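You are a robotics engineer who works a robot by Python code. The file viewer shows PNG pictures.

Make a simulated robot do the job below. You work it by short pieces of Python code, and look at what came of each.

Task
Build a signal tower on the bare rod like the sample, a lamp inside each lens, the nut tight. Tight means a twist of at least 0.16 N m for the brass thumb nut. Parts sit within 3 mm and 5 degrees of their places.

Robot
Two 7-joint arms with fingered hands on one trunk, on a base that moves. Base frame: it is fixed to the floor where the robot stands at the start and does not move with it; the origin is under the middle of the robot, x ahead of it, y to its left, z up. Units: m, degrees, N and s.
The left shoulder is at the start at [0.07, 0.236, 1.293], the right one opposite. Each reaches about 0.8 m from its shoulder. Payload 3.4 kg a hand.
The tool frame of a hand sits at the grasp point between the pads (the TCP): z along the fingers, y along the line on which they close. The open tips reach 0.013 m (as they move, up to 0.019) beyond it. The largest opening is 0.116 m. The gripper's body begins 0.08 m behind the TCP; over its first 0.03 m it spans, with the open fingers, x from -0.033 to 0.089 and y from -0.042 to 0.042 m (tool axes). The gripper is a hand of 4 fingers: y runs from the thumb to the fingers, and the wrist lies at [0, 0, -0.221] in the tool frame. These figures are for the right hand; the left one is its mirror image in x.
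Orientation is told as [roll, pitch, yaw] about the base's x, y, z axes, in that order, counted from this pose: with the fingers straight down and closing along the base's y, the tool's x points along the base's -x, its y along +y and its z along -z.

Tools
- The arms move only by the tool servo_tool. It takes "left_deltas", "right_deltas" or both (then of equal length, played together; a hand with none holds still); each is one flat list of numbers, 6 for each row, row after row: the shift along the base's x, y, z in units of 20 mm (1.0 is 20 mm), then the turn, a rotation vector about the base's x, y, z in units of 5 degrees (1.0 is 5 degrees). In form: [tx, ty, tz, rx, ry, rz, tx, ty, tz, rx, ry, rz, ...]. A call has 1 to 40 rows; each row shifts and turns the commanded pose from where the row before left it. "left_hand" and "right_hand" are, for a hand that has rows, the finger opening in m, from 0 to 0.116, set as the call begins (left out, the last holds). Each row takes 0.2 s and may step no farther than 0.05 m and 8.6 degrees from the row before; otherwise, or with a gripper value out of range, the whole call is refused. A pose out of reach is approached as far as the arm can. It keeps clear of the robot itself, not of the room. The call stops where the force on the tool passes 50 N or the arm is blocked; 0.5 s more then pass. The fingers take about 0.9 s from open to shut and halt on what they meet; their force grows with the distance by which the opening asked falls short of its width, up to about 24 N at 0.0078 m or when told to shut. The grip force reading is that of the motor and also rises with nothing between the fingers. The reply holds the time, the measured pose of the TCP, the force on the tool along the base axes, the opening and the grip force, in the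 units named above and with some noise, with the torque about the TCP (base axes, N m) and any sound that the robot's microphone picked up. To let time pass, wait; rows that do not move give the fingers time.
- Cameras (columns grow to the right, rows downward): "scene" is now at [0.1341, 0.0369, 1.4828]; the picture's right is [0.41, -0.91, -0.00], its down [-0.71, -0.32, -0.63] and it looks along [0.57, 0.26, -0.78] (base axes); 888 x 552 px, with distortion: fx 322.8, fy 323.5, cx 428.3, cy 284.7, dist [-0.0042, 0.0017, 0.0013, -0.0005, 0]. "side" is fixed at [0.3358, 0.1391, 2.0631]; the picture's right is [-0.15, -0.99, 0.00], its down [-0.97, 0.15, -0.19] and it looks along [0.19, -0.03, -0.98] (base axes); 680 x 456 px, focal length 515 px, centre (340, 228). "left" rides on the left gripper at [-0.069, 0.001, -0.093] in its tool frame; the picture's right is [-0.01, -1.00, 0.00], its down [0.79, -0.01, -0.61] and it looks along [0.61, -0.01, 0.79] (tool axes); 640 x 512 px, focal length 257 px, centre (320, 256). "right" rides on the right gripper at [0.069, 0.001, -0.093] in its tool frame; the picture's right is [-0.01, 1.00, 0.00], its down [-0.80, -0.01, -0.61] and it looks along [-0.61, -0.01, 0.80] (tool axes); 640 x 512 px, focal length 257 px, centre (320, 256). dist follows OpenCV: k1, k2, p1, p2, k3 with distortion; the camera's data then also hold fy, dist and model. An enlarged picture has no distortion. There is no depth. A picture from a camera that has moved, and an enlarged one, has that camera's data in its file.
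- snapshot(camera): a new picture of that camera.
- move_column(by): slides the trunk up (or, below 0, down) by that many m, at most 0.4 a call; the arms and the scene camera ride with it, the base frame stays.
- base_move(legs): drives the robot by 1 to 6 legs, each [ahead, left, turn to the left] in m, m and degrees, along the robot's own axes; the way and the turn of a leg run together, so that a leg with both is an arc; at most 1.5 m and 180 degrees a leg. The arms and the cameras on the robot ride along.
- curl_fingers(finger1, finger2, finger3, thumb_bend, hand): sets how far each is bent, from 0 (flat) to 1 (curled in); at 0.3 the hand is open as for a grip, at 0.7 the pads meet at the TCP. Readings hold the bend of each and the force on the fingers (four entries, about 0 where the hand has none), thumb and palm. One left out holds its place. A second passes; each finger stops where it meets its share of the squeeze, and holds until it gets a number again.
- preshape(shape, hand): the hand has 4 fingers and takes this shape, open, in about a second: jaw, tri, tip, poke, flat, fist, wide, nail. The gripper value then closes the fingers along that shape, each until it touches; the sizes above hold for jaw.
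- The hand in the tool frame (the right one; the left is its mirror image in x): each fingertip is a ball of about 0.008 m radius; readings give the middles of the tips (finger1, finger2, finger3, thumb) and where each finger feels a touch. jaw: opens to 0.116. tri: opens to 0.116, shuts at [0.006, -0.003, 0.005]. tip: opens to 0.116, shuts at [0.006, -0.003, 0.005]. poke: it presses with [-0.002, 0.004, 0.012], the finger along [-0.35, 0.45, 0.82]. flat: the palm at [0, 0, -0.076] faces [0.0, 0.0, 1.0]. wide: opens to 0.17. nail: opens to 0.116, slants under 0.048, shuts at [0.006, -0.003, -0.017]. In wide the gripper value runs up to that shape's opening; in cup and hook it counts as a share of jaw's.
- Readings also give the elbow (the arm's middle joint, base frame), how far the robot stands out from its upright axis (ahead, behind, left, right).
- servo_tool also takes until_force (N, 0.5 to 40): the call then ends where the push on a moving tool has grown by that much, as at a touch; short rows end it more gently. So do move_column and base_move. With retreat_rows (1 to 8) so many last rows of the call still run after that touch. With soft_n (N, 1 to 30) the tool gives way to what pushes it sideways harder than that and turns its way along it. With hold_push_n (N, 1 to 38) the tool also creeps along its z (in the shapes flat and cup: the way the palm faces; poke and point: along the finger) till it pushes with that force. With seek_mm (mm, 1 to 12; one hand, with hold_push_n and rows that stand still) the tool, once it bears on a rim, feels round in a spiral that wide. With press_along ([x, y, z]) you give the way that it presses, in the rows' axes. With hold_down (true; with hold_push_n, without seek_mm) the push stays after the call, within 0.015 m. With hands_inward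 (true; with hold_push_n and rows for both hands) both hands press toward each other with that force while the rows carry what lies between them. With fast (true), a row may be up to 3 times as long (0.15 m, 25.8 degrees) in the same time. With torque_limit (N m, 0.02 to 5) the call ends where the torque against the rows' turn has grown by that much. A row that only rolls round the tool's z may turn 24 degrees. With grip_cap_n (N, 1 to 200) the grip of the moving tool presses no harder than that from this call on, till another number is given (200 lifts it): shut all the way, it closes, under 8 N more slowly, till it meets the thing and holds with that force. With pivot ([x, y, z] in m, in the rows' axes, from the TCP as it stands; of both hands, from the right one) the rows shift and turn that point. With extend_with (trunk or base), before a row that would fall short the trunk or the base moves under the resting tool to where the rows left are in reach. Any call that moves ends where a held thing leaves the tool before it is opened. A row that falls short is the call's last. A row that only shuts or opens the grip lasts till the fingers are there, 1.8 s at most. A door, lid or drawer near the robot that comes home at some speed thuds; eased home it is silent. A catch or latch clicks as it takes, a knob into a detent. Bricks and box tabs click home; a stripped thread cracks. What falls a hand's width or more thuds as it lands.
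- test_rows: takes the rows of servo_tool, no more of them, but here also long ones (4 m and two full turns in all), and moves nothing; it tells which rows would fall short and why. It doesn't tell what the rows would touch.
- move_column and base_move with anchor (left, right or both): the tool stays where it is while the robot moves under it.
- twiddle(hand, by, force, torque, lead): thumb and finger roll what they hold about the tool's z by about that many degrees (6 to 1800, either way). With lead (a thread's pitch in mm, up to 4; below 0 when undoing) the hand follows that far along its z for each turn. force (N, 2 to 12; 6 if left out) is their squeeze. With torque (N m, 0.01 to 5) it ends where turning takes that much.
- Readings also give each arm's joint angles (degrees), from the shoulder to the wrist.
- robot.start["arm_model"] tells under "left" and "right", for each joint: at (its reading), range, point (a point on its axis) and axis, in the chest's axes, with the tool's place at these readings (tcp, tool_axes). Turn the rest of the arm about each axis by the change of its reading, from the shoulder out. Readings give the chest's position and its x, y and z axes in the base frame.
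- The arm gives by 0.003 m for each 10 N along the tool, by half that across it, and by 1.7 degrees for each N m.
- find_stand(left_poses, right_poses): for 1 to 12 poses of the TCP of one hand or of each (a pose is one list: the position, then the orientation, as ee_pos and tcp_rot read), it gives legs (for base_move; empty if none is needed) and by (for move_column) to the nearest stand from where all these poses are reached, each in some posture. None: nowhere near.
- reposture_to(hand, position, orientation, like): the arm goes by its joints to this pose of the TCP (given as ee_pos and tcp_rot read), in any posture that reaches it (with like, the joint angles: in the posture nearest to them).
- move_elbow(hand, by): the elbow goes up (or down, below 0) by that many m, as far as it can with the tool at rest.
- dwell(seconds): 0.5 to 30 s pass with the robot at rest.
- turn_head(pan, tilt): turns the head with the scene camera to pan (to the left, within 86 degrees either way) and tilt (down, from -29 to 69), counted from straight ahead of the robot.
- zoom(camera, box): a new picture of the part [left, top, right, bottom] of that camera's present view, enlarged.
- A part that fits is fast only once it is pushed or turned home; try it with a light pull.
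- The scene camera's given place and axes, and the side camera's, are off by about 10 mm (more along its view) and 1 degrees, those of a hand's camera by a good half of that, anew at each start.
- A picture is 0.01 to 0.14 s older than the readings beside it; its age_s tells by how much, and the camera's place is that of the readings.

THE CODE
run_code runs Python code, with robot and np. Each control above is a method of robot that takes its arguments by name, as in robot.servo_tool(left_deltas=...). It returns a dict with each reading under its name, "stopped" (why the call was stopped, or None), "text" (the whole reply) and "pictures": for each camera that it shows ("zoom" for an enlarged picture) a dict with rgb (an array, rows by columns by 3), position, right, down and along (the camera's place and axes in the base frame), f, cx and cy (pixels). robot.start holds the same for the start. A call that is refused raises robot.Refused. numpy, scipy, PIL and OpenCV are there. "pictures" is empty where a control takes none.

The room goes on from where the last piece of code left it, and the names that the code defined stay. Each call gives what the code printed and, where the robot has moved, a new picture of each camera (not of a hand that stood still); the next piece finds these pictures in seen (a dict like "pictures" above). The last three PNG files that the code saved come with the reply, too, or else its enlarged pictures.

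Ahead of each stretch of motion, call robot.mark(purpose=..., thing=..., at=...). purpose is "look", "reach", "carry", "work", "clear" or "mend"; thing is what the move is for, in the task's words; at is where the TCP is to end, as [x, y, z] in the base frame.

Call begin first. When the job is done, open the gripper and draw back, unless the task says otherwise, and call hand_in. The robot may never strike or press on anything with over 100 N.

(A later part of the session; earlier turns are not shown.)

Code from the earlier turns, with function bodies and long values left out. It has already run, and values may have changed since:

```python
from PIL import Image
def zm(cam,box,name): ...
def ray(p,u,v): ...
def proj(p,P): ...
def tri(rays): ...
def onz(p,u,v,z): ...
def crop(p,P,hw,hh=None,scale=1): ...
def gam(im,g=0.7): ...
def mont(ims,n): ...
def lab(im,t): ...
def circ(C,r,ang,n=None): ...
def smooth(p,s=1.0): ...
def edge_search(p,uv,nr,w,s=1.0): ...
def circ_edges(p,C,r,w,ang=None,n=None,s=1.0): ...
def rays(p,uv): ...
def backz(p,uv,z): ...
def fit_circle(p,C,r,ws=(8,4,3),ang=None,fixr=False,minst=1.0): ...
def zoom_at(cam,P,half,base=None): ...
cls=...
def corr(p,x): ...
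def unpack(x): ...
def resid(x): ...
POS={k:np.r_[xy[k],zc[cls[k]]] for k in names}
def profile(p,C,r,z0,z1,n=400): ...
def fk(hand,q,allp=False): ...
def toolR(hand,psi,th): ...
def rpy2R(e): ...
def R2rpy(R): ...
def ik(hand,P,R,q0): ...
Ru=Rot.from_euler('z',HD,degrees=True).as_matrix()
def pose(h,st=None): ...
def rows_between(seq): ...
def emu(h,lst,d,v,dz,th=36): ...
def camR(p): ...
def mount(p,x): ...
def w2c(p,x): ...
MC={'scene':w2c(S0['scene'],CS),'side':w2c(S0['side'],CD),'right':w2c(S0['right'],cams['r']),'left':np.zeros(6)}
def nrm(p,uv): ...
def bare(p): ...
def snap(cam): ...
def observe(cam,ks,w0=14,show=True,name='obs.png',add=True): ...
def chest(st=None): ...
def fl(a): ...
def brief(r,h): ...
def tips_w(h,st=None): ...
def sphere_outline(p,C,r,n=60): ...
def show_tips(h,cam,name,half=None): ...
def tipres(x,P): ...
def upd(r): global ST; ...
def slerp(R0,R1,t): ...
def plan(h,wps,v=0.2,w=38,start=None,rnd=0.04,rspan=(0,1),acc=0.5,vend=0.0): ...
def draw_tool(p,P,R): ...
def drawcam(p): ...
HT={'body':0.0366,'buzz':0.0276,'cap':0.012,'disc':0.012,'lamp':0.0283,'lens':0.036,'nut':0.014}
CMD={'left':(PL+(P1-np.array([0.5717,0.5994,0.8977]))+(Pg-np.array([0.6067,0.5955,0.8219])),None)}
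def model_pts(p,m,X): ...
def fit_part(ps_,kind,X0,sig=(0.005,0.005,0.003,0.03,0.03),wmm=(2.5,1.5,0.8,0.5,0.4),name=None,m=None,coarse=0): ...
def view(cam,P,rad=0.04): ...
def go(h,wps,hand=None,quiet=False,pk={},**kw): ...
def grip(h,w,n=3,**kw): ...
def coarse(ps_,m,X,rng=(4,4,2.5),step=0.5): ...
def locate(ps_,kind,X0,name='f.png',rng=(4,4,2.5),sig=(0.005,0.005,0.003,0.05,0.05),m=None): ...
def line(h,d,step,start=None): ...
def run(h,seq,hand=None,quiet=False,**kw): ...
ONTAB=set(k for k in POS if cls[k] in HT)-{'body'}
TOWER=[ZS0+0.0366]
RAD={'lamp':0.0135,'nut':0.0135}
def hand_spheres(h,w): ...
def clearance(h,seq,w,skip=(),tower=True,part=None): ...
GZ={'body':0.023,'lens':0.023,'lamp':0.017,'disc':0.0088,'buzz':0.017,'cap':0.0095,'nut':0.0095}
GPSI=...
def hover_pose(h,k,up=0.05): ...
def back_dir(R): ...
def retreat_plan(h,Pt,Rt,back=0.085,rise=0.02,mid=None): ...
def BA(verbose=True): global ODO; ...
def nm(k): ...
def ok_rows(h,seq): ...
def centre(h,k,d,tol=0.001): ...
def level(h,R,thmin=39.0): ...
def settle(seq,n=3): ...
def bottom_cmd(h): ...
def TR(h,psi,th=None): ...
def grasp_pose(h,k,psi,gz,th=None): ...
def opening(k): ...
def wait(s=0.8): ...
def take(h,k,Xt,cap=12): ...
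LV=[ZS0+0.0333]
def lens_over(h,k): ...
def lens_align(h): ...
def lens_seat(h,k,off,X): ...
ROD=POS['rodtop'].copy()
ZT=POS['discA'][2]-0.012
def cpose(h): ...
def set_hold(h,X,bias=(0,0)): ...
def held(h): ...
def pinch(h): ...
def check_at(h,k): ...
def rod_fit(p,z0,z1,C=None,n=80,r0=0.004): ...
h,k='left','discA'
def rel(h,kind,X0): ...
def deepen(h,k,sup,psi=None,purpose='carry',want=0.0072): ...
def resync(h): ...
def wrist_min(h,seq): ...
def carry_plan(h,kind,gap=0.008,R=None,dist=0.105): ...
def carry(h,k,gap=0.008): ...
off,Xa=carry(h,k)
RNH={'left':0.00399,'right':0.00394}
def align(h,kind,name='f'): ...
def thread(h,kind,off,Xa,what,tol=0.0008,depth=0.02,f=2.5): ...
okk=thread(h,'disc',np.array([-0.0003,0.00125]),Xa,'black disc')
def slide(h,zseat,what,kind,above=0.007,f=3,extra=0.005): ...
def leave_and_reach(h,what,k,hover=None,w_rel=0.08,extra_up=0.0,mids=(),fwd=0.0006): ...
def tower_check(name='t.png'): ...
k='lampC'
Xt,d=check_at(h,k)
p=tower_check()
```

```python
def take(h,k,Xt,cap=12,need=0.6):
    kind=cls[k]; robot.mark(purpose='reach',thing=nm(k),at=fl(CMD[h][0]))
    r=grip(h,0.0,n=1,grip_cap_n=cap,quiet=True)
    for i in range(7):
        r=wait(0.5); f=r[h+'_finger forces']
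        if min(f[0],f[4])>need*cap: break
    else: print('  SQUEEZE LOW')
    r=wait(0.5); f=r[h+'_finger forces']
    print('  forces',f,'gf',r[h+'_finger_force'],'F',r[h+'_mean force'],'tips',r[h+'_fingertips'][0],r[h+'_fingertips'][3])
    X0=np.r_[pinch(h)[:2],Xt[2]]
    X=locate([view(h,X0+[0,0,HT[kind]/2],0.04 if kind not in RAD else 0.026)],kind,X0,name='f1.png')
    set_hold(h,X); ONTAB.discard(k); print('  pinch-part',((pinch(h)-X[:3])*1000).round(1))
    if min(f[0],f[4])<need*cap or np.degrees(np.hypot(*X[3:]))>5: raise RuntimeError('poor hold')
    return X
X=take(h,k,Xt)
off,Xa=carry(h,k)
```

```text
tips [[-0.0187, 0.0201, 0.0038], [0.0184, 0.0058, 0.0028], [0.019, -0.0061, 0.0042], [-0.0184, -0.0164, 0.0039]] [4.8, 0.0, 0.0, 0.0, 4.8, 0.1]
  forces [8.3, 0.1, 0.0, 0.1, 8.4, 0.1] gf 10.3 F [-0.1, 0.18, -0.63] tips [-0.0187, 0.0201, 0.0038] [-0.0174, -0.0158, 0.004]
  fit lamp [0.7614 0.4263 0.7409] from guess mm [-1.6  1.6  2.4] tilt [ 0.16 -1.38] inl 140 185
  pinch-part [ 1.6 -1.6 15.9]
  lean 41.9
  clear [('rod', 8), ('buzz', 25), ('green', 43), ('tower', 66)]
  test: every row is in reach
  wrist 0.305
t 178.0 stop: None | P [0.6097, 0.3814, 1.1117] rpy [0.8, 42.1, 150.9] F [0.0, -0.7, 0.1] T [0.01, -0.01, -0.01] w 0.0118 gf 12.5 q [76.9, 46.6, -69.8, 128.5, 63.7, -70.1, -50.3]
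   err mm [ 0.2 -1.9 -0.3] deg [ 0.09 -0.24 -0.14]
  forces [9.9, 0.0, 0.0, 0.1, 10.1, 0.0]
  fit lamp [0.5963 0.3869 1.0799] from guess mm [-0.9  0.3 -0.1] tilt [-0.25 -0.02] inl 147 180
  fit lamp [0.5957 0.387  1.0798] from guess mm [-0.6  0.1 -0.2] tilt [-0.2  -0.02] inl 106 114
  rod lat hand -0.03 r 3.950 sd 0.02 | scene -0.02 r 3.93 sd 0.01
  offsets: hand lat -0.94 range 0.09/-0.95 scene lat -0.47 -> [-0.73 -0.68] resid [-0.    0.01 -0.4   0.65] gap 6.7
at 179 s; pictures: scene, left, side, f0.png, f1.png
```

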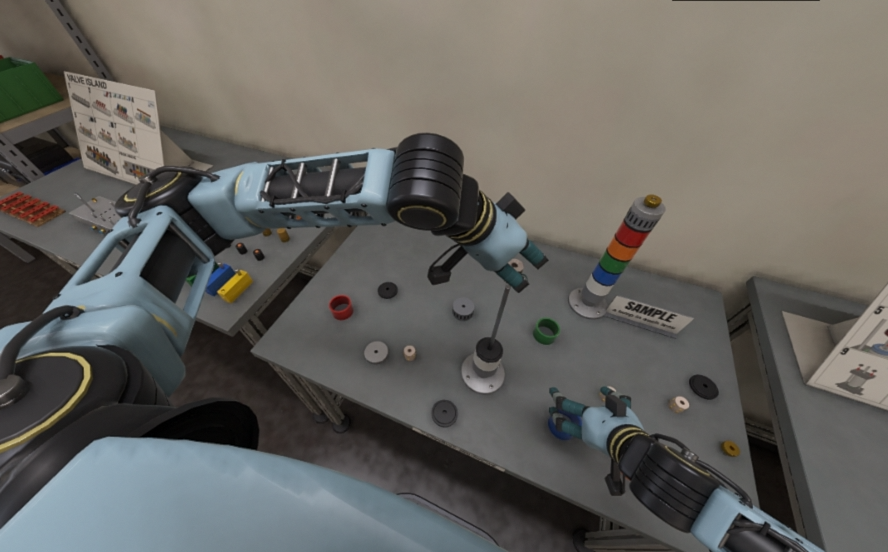

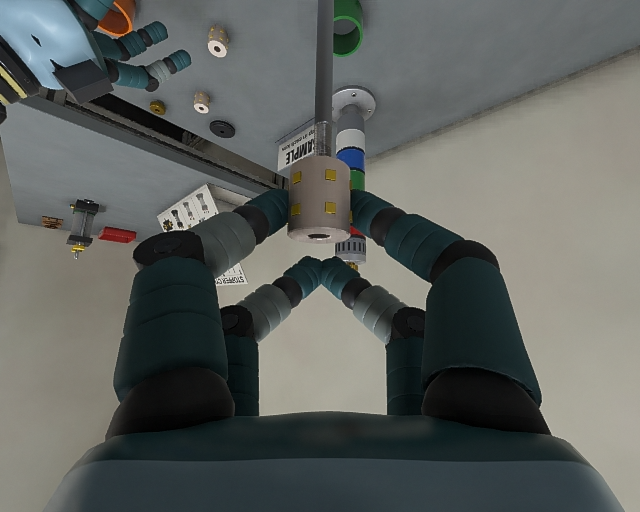

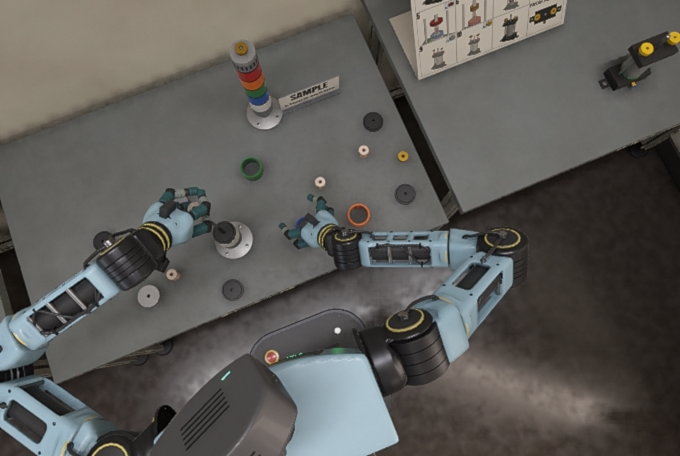

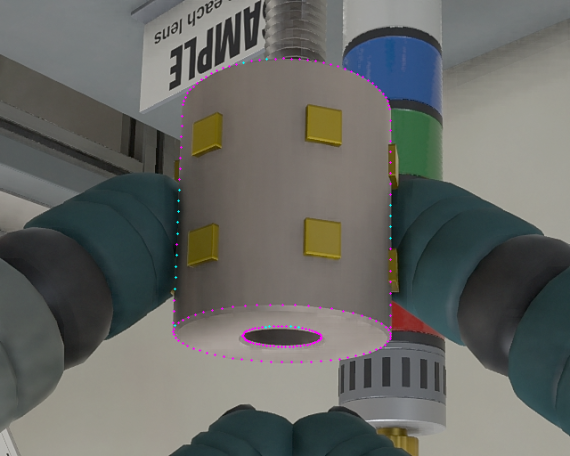

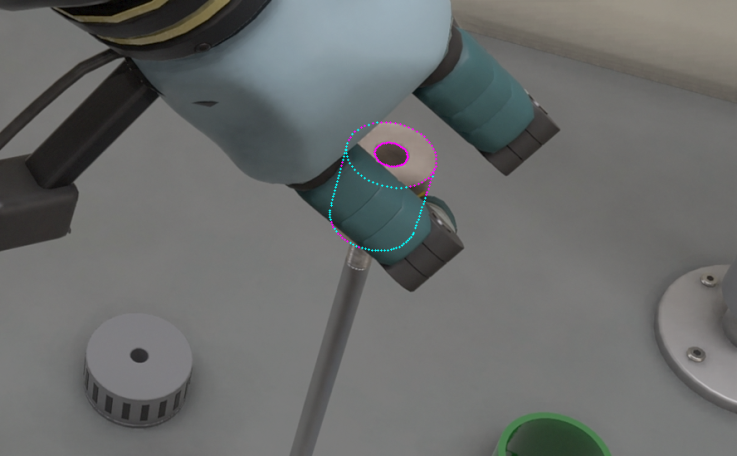

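```python
okk=thread(h,'lamp',off,Xa,'lamp',tol=0.0011,depth=0.028); print(okk)
if okk: X=slide(h,TOWER[0],'lamp','lamp')
```

```text
t 182.0 stop: None | P [0.6103, 0.3844, 1.077] rpy [0.9, 42.1, 151.0] F [-0.9, -1.5, -0.5] T [-0.04, 0.02, 0.04] w 0.0117 gf 12.0 q [72.6, 47.6, -72.7, 128.6, 58.1, -66.4, -50.2]
   err mm [ 0.3  0.6 -0.3] deg [ 0.02 -0.2  -0.11]
  fit lamp [0.5953 0.388  1.0452] from guess mm [-0.4 -0.1  0.3] tilt [-0.23 -0.47] inl 133 156
True
t 185.4 stop: None | P [0.6107, 0.384, 0.8945] rpy [1.1, 42.1, 151.2] F [0.4, -1.0, 0.1] T [-0.05, -0.04, 0.02] w 0.0123 gf 11.9 q [52.1, 45.0, -84.3, 116.3, 30.3, -47.7, -48.0]
   err mm [ 0.7  0.2 -0.7] deg [-0.11 -0.13 -0.04]
  fit lamp [0.596  0.3872 0.8622] from guess mm [-0.3  0.5  0.4] tilt [-0.49 -1.1 ] inl 131 153
t 187.1 stop: stopped in row 6 (left hand): the force on the tool changed by as much as was asked; the commanded pose now lies on the row's line, as far along as the tool got | P [0.611, 0.3831, 0.8899] rpy [1.0, 42.0, 151.2] F [2.2, -1.9, 0.0] T [0.02, -0.05, -0.01] w 0.0121 gf 12.4 q [51.4, 44.7, -84.5, 115.7, 29.5, -47.2, -47.9]
   err mm [ 1.  -0.7  6.7] deg [ 0.   -0.08  0.02]
  fit lamp [0.5949 0.389  0.8588] from guess mm [-0.1  0.5  0.3] tilt [-0.47 -0.79] inl 133 153
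   over seat mm 1.9 2.4 [10.8, 0.1, 0.0, 0.0, 10.2, 0.0]
at 187 s; pictures: scene, left, side, f2.png, f0.png, f1.png
```

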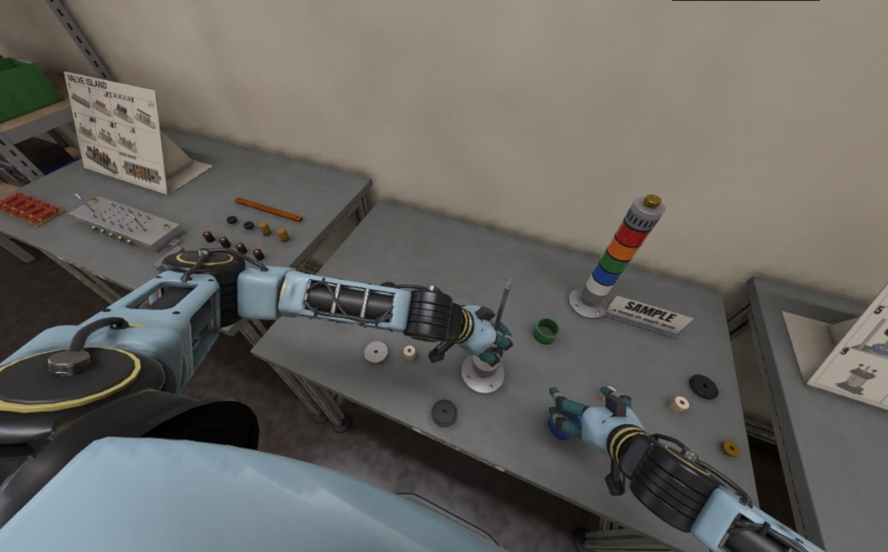

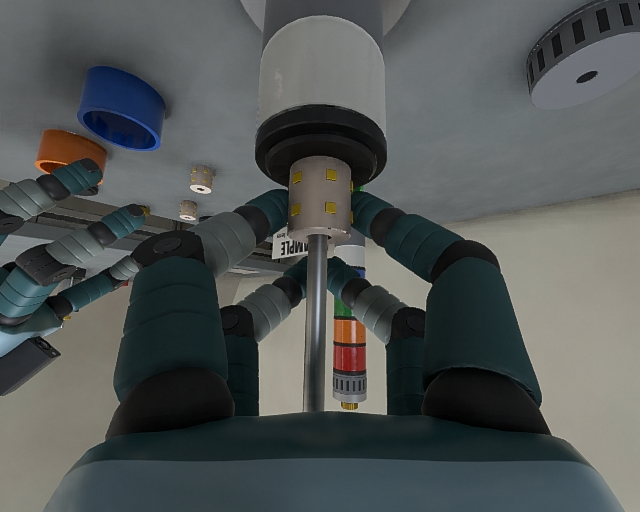

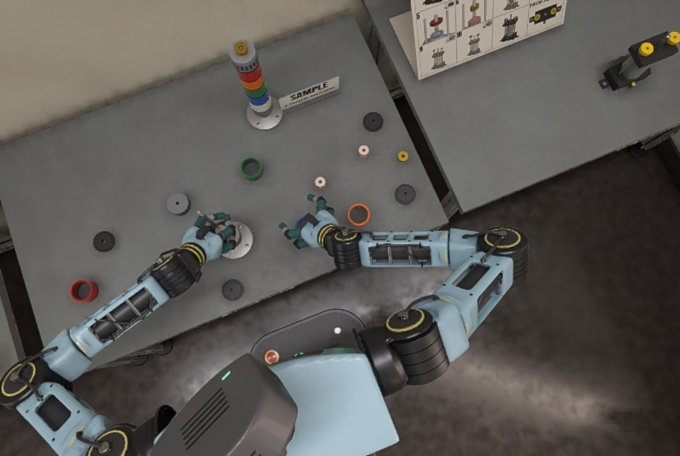

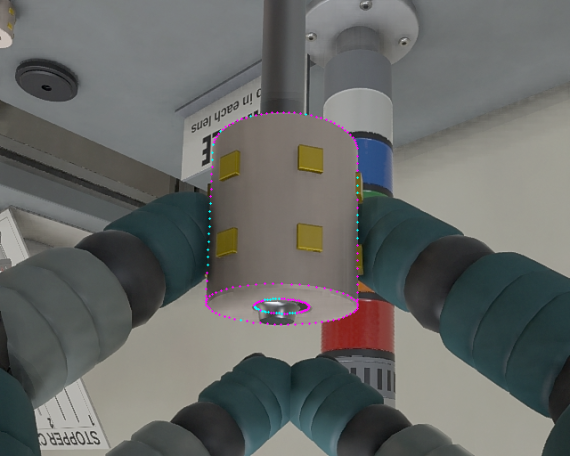

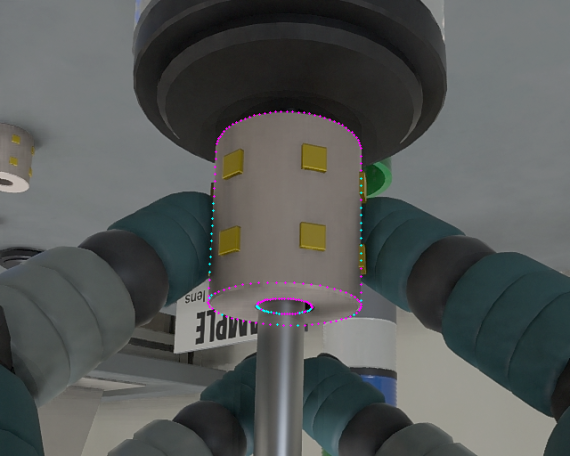

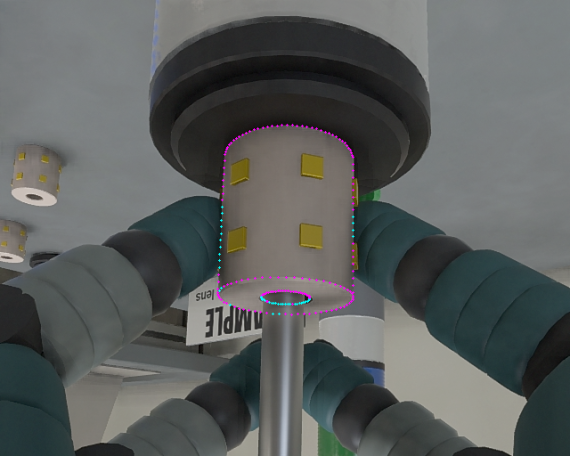

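```python
V=observe('scene',['discB'],w0=7,show=False,add=False)
if 'discB' in V['obs']:
    b=mount(snap('scene'),MC['scene']); o=np.array(b['position']); dd=camR(b)@np.r_[V['obs']['discB'][0],1]; POS['discB']=o+dd*(ZT+0.012-o[2])/dd[2]
GPSI['discB']=-10; GZ['disc']=0.010
r=leave_and_reach('left','lamp','discB',hover=0.06)
p=tower_check(); Xl=locate([p],'lamp',np.r_[ROD[:2],TOWER[0]],name='f1.png',sig=(0.0006,0.0006,0.003,0.01,0.01),rng=(0.8,0.8,3))
def descend_to(h,k,extra_up=0.0,fwd=0.0003):
    Pg,Rg=grasp_pose(h,k,GPSI[k],GZ[cls[k]]+extra_up); Pg=Pg-back_dir(Rg)*fwd
    seq=plan(h,[(Pg,Rg)],start=CMD[h],v=0.08,acc=0.2)
    if not(clearance(h,seq,0.08)>0.003 and ok_rows(h,seq)): raise RuntimeError('path')
    robot.mark(purpose='reach',thing=nm(k),at=fl(Pg)); r=run(h,seq); wait(0.5); return check_at(h,k)
h,k='right','blue'; Xt,d=descend_to(h,k)
```

```text
discB [-21.5 -13. ] d 60.3 n 35 e 0.33 BAD
  clear [('rod', 11), ('tower', 15), ('discB', 52), ('red', 63)]
  wrist 0.3
  test: every row is in reach
   tips [[-0.0189, 0.0481, 0.0052], [0.0185, 0.0484, 0.0048], [0.0186, -0.0468, 0.0054], [-0.0182, -0.0479, 0.0042]] [0.1, 0.1, 0.0, 0.0, 0.0, 0.0]
t 192.0 stop: None | P [0.6575, 0.7219, 0.8236] rpy [0.3, 42.9, -177.4] F [0.0, 0.6, -0.2] T [0.01, 0.02, 0.01] w 0.0787 gf 0.1 q [49.3, 62.1, -82.2, 84.3, 42.5, -20.9, -50.0]
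   err mm [-1.5 -0.2 -1.3] deg [-0.22  0.09 -0.1 ]
  fit lamp [0.5957 0.3883 0.8586] from guess mm [-1.   0.5  1.7] tilt [ 0.17 -0.37] inl 167 187
  clear [('blue', 11), ('orange', 43), ('lampD', 52), ('foot', 88)]
  test: every row is in reach
t 193.9 stop: None | P [0.6032, 0.1995, 0.7815] rpy [0.1, -43.1, 37.5] F [0.7, 0.9, 0.2] T [0.02, -0.02, 0.01] w 0.0807 gf 0.0 q [22.2, 55.8, -75.1, 113.2, -4.8, -39.0, -24.6]
   err mm [-0.1 -2.5  1.6] deg [ 0.12 -0.03  0.07]
  fit lens [0.5952 0.1956 0.7384] from guess mm [0.5 0.3 0.1] tilt [-0.    0.04] inl 183 189
  pinch-part: ahead -0.6 left -2.8 up 26.1
at 194 s; pictures: scene, right, left, side, t.png, f1.png, f0.png
```

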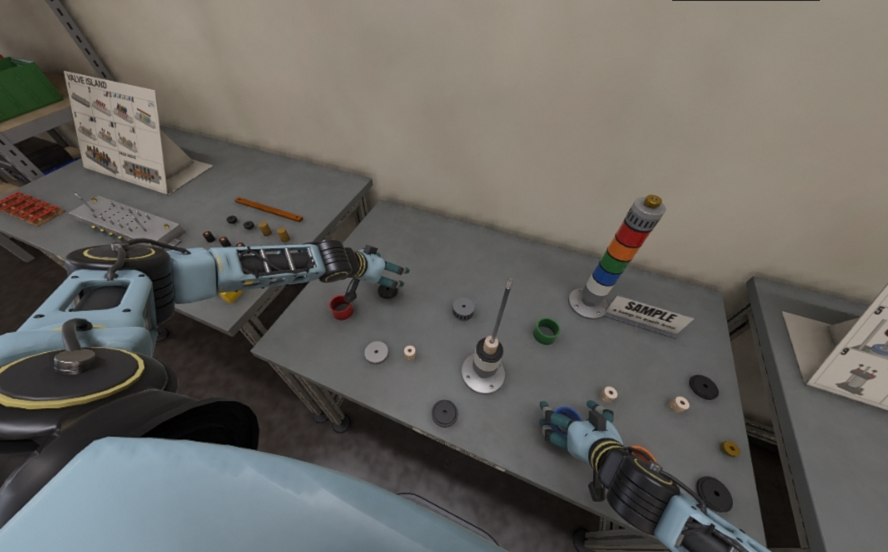

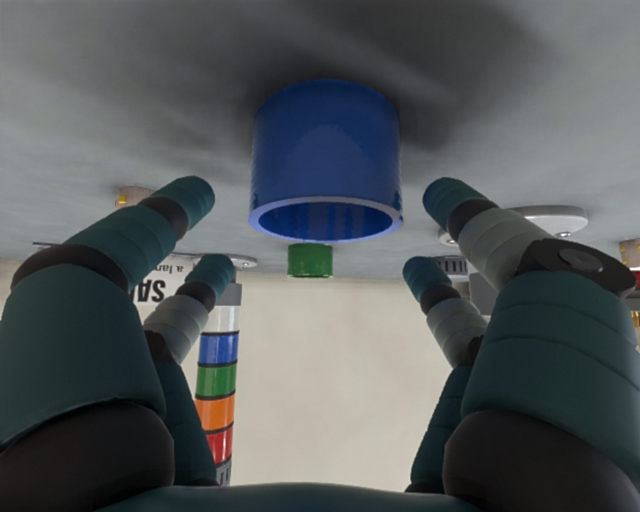

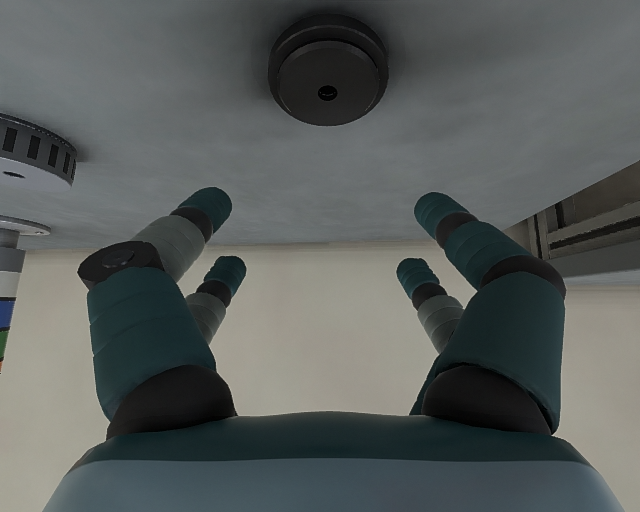

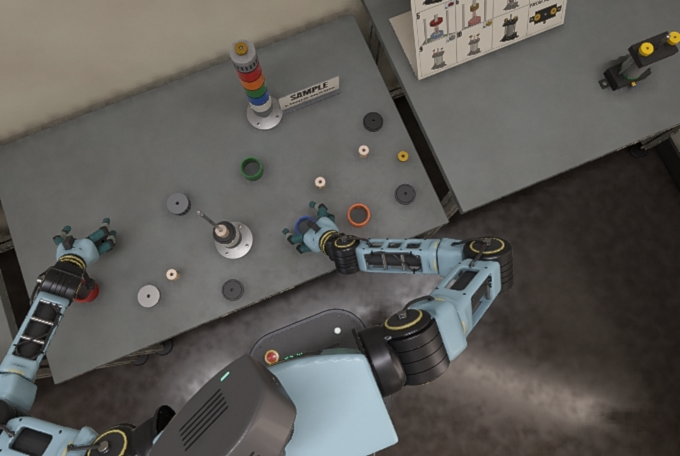

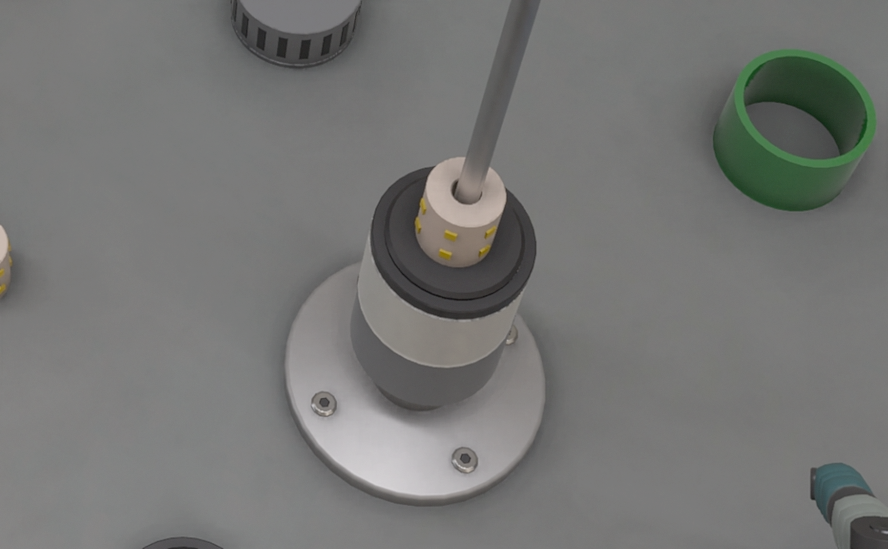

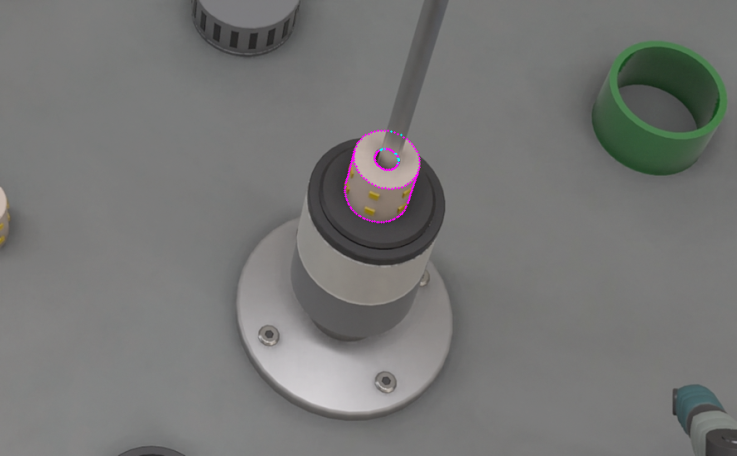

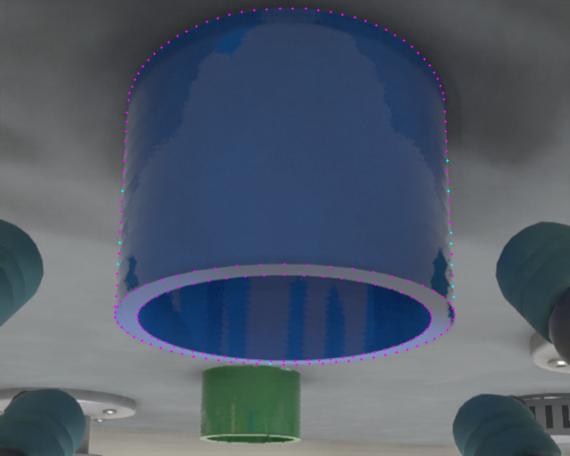

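```python
def centre(h,k,d,tol=0.0016,ztol=0.003,want_ahead=0.0):
    b=-back_dir(CMD[h][1]); e=np.r_[(-d+b*want_ahead)[:2],0]
    dz=GZ[cls[k]]-d[2]
    if np.linalg.norm(e)>tol or abs(dz)>ztol:
        e[2]=dz; robot.mark(purpose='reach',thing=nm(k),at=fl(CMD[h][0]+e)); run(h,line(h,e,0.002),quiet=True); wait(0.5); return check_at(h,k)
    return Xt,d
def lens_align(h):
    Xh=held(h)
    X=locate([view(h,Xh[:3]+[0,0,.018])],'lens',Xh,name='f0.png',rng=(2.4,2.4,2))
    l1,r1,n1,s1,D=rod_fit(view(h,Xh[:3]+[0,0,0.07],0.022),Xh[2]+0.058,min(Xh[2]+0.085,ROD[2]-0.02))
    # the lens below, same radius
    zt=LV[0]-0.0075; pb=view(h,np.r_[ROD[:2],zt-0.012],0.045)
    lb,rb,nb,sb,Db=rod_fit(pb,zt-0.03,zt-0.004,r0=0.0278)
    Image.fromarray(gam(view(h,Xh[:3]+[0,0,.003],0.055)['rgb'])).save('f1.png')
    f1=np.array([n1[1],-n1[0]]); da=X[:2]-ROD[:2]
    rg1=da@f1-D*(RNH[h]/r1-1); rg2=da@f1-Db*(0.0278/rb-1)
    print('  lens-rod lat %.2f (r %.3f sd %.2f) lens-stack lat %.2f (r %.2f sd %.2f) | range pose %.2f rod %.2f stack %.2f | gap %.1f'%tuple(1000*np.array([da@n1-l1,r1,s1,da@n1-lb,rb,sb,da@f1,rg1,rg2,X[2]-LV[0]])))
    lat=da@n1-l1 if s1<0.00015 else da@n1; rng_=[da@f1]+([rg1] if s1<0.00015 and abs(rg1-da@f1)<0.0025 else [])
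    if sb<0.00015 and abs(rg2-da@f1)<0.0025: rng_+=[rg2,rg2]; lat=0.5*(lat+da@n1-lb)
    set_hold(h,X); return n1*lat+f1*np.mean(rng_),X
Xt,d=centre(h,k,d); resync(h)
X=take(h,k,Xt)
if lens_over(h,k): off,X=lens_align(h); print(off)
```

```text
fit lens [0.5955 0.1958 0.7388] from guess mm [0.7 0.4 0.5] tilt [-0.02  0.  ] inl 179 184
  pinch-part: ahead 0.0 left -0.0 up 25.2
  resync [ 1.7 -2.5  1.3]
   tips [[0.0187, 0.0381, 0.0058], [-0.0183, 0.0273, 0.0052], [-0.0192, -0.0276, 0.0053], [0.0178, -0.0329, 0.0046]] [0.1, 0.1, 0.1, 0.0, 0.1, 0.0]
  forces [10.3, 0.0, 0.1, 0.0, 10.4, 0.0] gf 11.8 F [0.21, -0.29, -0.13] tips [0.0191, 0.0341, 0.0042] [0.0177, -0.0306, 0.0043]
  fit lens [0.5934 0.1972 0.7392] from guess mm [-1.  -0.   0.4] tilt [-0.04 -0.46] inl 162 179
  pinch-part [ 1.   0.  25.7]
  lean 42.6
  wrist near 0.254
  wrist near 0.267
  clear [('rod', 13), ('orange', 50), ('lampD', 65), ('foot', 99)]
  test: every row is in reach
  wrist 0.282
t 203.8 stop: None | P [0.605, 0.3971, 1.1223] rpy [0.7, -42.7, 54.0] F [0.3, 0.9, -0.7] T [0.04, -0.01, 0.01] w 0.0307 gf 12.0 q [73.5, 28.3, -66.4, 121.5, 54.8, -79.8, -45.4]
   err mm [-0.5  1.3 -0.2] deg [ 0.22  0.15 -0.03]
  fit lens [0.598  0.3886 1.0804] from guess mm [ 0.4  0.2 -0.1] tilt [ 0.21 -0.09] inl 184 190
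  lean 42.5
t 207.0 stop: None | P [0.6053, 0.3971, 0.9025] rpy [0.6, -42.9, 54.0] F [0.9, -0.5, -0.5] T [0.04, -0.02, 0.0] w 0.0307 gf 12.1 q [52.1, 30.8, -84.1, 111.1, 25.2, -55.5, -43.0]
   err mm [ 0.2  1.5 -1.1] deg [ 0.44 -0.1  -0.09]
  fit lens [0.5973 0.3887 0.8612] from guess mm [-0.  -0.1  0. ] tilt [0.28 0.01] inl 171 177
  lens-rod lat -0.57 (r 3.929 sd 0.05) lens-stack lat -1.53 (r 27.71 sd 0.07) | range pose 1.05 rod 0.80 stack 0.75 | gap 8.0
[1.33980085e-03 8.87978235e-05]
at 208 s; pictures: scene, right, side, f0.png, f1.png
```

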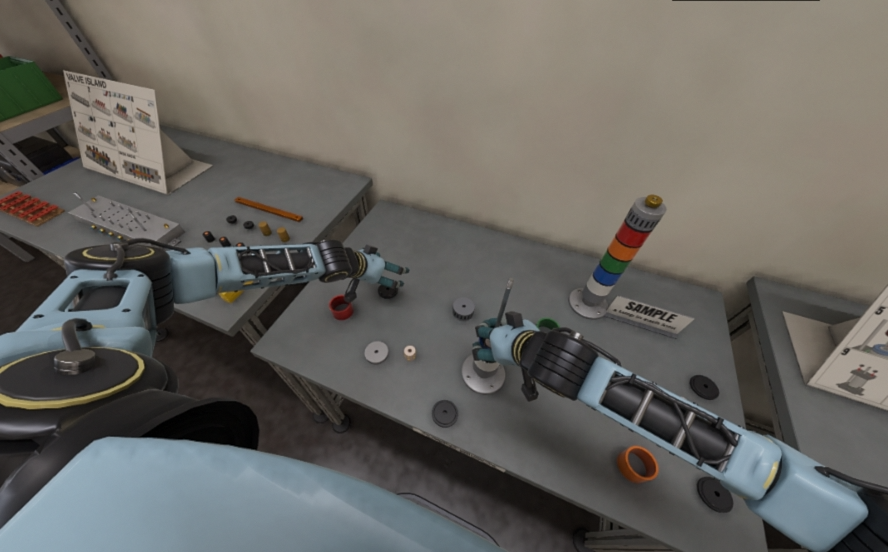

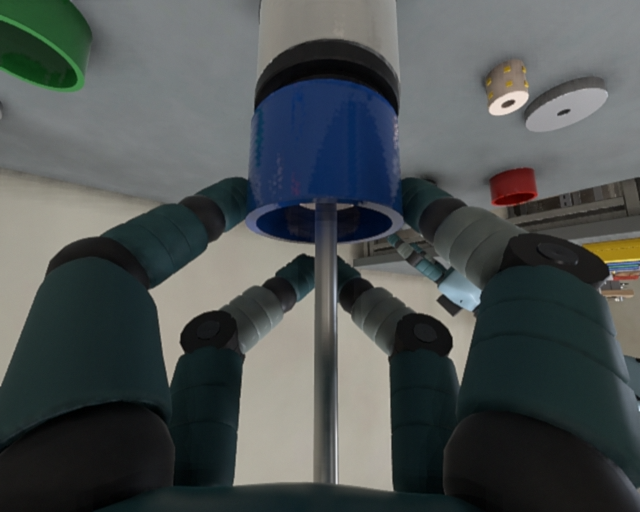

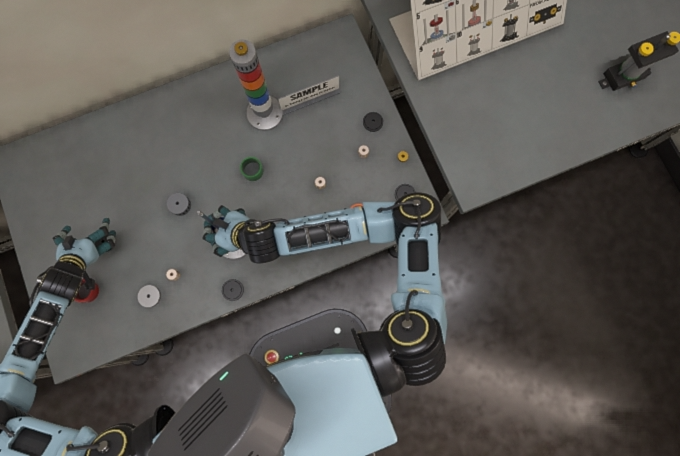

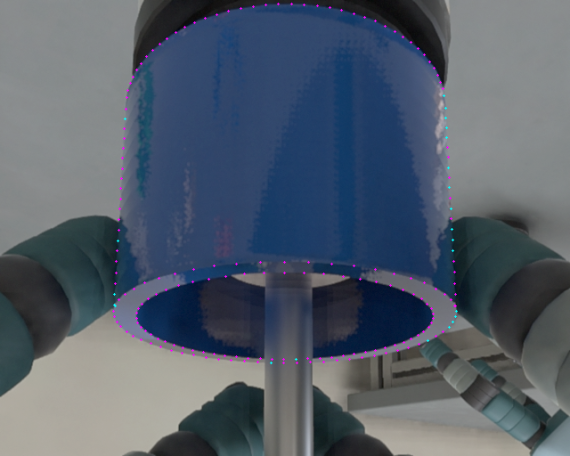

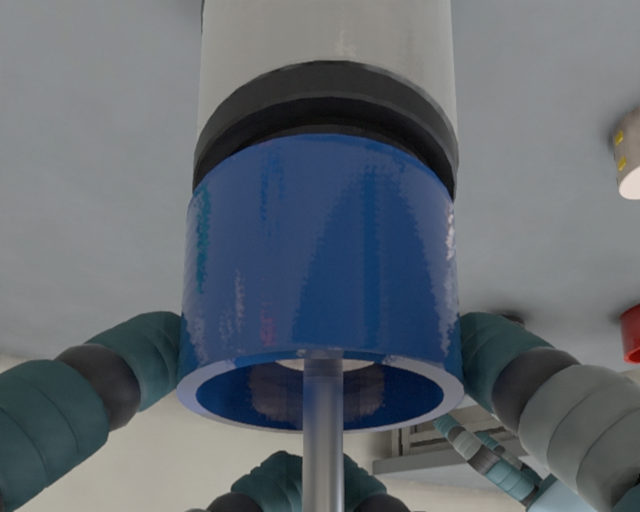

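```python
def lens_seat(h,k,off,X):
    gap=X[2]-LV[0]
    seq=line(h,np.r_[-off,-0.003],0.0015); seq+=line(h,[0,0,-(gap+0.003)],0.0015,seq[-1])[1:]
    robot.mark(purpose='carry',thing=nm(k),at=fl(CMD[h][0]+np.r_[-off,-gap]))
    r=run(h,seq,until_force=4); r=wait(0.5); print('  mean F',r[h+'_mean force'])
    off,X=lens_align(h)
    # seam: the disc's flange below, seen in the same picture
    p=view(h,X[:3],0.04); print('  edges below lens bottom mm',[(round(z-X[2]*1000,1),g) for z,g in profile(p,X[:3],0.0278,X[2]-0.014,X[2]+0.003,170)])
    return off,X
off,X=lens_seat(h,k,off,X)
```

```text
t 210.3 stop: stopped in row 10 (right hand): the force on the tool changed by as much as was asked; the commanded pose now lies on the row's line, as far along as the tool got | P [0.6043, 0.3981, 0.8952] rpy [0.7, -42.8, 53.8] F [-0.2, 0.4, 0.8] T [-0.03, 0.03, -0.01] w 0.0307 gf 12.1 q [51.3, 30.4, -84.4, 110.2, 24.1, -54.9, -42.7]
   err mm [0.5 2.6 5.5] deg [ 0.4   0.02 -0.23]
  mean F [0.46, 0.24, 1.26]
  fit lens [0.5964 0.3886 0.854 ] from guess mm [0.  0.1 0.3] tilt [ 0.14 -0.05] inl 169 171
  lens-rod lat 1.28 (r 3.923 sd 0.05) lens-stack lat 0.40 (r 27.81 sd 0.08) | range pose 0.46 rod 0.06 stack 0.49 | gap 0.8
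  edges below lens bottom mm [(np.float64(-6.9), 5.1), (np.float64(-6.2), 51.0), (np.float64(-0.0), 21.1)]
at 211 s; pictures: scene, right, side, f0.png, f1.png
```

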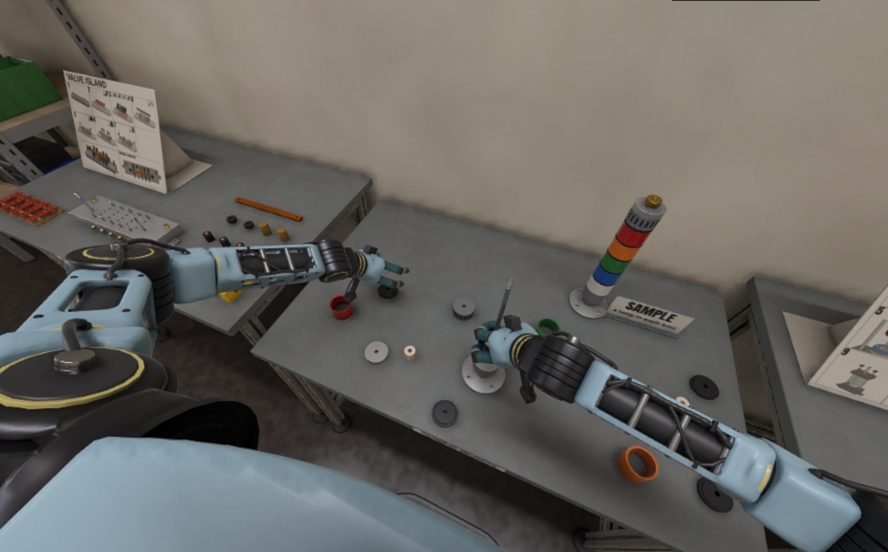

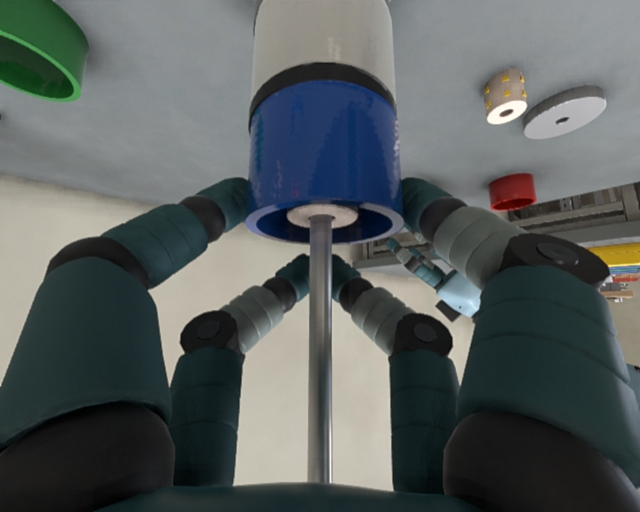

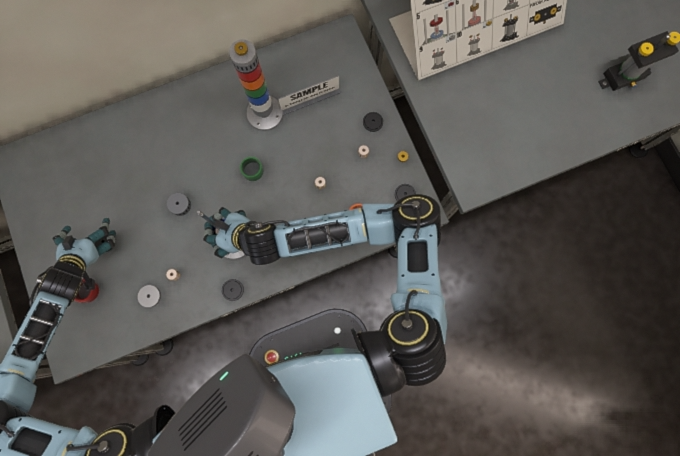

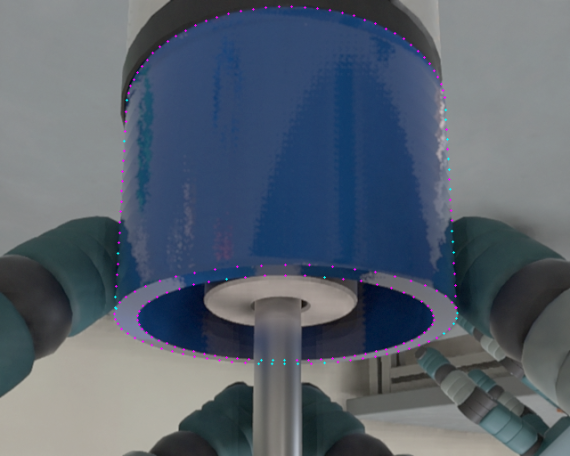

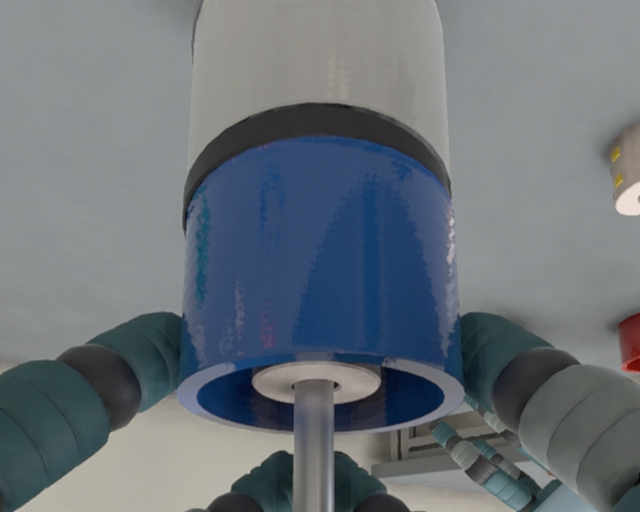

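```python
CMD['right']=(CMD['right'][0]+[0,0.0018,0],CMD['right'][1])
TOWER[0]=LV[0]+0.036
r=leave_and_reach('right','blue lens','lampD',hover=0.06)
h,k='left','discB'
Xt,d=check_at(h,k); POS[k][:2]=Xt[:2]
def to_bench(h,k,w=0.066,first=True):
    global Xt,d
    if first:
        Pg,Rg=grasp_pose(h,k,GPSI[k],0.0135,44)
        seq=plan(h,[(Pg+[0,0,0.015],None),(Pg,Rg)],start=CMD[h],v=0.07,acc=0.2,rspan=(0,0.7))
        if not(clearance(h,seq,0.07)>0.003 and ok_rows(h,seq)): raise RuntimeError('path')
        robot.mark(purpose='reach',thing=nm(k),at=fl(Pg-[0,0,0.003])); r=run(h,settle(seq,1),hand=w)
    Xt,d=check_at(h,k)
    e=np.r_[-d[:2]-back_dir(CMD[h][1])[:2]*0.0003,-0.0005]
    seq=line(h,e,0.002); seq+=line(h,[0,0,-(d[2]-0.006)],0.0008,seq[-1])[1:]
    r=run(h,seq,until_force=2); r=wait(0.5); print('  mean F',r[h+'_mean force'])
    return rel(h,cls[k],Xt)
X,d=to_bench(h,k)
```

```text
clear [('tower', 11), ('rod', 14), ('lampD', 49), ('orange', 66)]
  wrist 0.313
  test: every row is in reach
   tips [[0.0195, 0.0491, 0.0046], [-0.0193, 0.0477, 0.0053], [-0.0185, -0.0473, 0.0055], [0.0184, -0.0475, 0.0051]] [0.0, 0.1, 0.0, 0.0, 0.0, 0.0]
t 215.6 stop: None | P [0.7185, 0.1446, 0.832] rpy [0.1, -42.7, 22.1] F [0.3, 0.6, 0.6] T [0.0, 0.01, -0.01] w 0.0803 gf 0.1 q [38.7, 59.2, -75.9, 107.6, 13.3, -42.8, -23.2]
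   err mm [-0.6 -1.6 -0.9] deg [-0.05  0.31 -0.33]
  fit disc [0.6465 0.7224 0.7373] from guess mm [-1.4  0.8 -1. ] tilt [0.   0.05] inl 145 183
  pinch-part: ahead -0.0 left -1.1 up 68.3
  clear [('discB', 6), ('red', 16), ('cap', 70), ('lampA', 128)]
  test: every row is in reach
t 217.2 stop: None | P [0.6553, 0.724, 0.7683] rpy [0.1, 43.9, -177.4] F [-0.4, -1.0, 0.7] T [-0.02, -0.01, -0.01] w 0.0645 gf 0.0 q [42.5, 54.9, -79.9, 73.0, 35.0, -13.9, -46.4]
   err mm [-1.3  1.1 -0.3] deg [-0.08  0.1   0.03]
  fit disc [0.6476 0.7225 0.7375] from guess mm [ 1.1  0.1 -0.8] tilt [-0.    0.07] inl 171 189
  pinch-part: ahead -2.7 left -0.5 up 12.8
t 219.0 stop: stopped in row 7 (left hand): the force on the tool changed by as much as was asked; the commanded pose now lies on the row's line, as far along as the tool got | P [0.6581, 0.7246, 0.7642] rpy [0.0, 43.8, -177.4] F [-0.5, 0.2, 0.9] T [-0.02, 0.0, -0.01] w 0.0645 gf 0.2 q [43.2, 54.1, -80.8, 71.7, 36.0, -13.4, -47.1]
   err mm [-1.6  1.1  2.9] deg [-0.01  0.2   0.1 ]
  mean F [-0.16, -0.16, -0.33]
  fit disc [0.6478 0.7219 0.738 ] from guess mm [ 0.3 -0.6  0.5] tilt [0.03 0.18] inl 180 204
  pinch-part: ahead -0.17 left 0.67 up 10.68 in tool [-26.61   0.32  12.08]
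   [[-0.0192, 0.0406, 0.0047], [0.019, 0.0404, 0.0046], [0.0193, -0.0409, 0.0052], [-0.0195, -0.0413, 0.0038]] [0.1, 0.0, 0.0, 0.1, 0.0, 0.0] None [-0.4, -0.6, 0.0]
at 219 s; pictures: scene, right, left, side, f0.png
```

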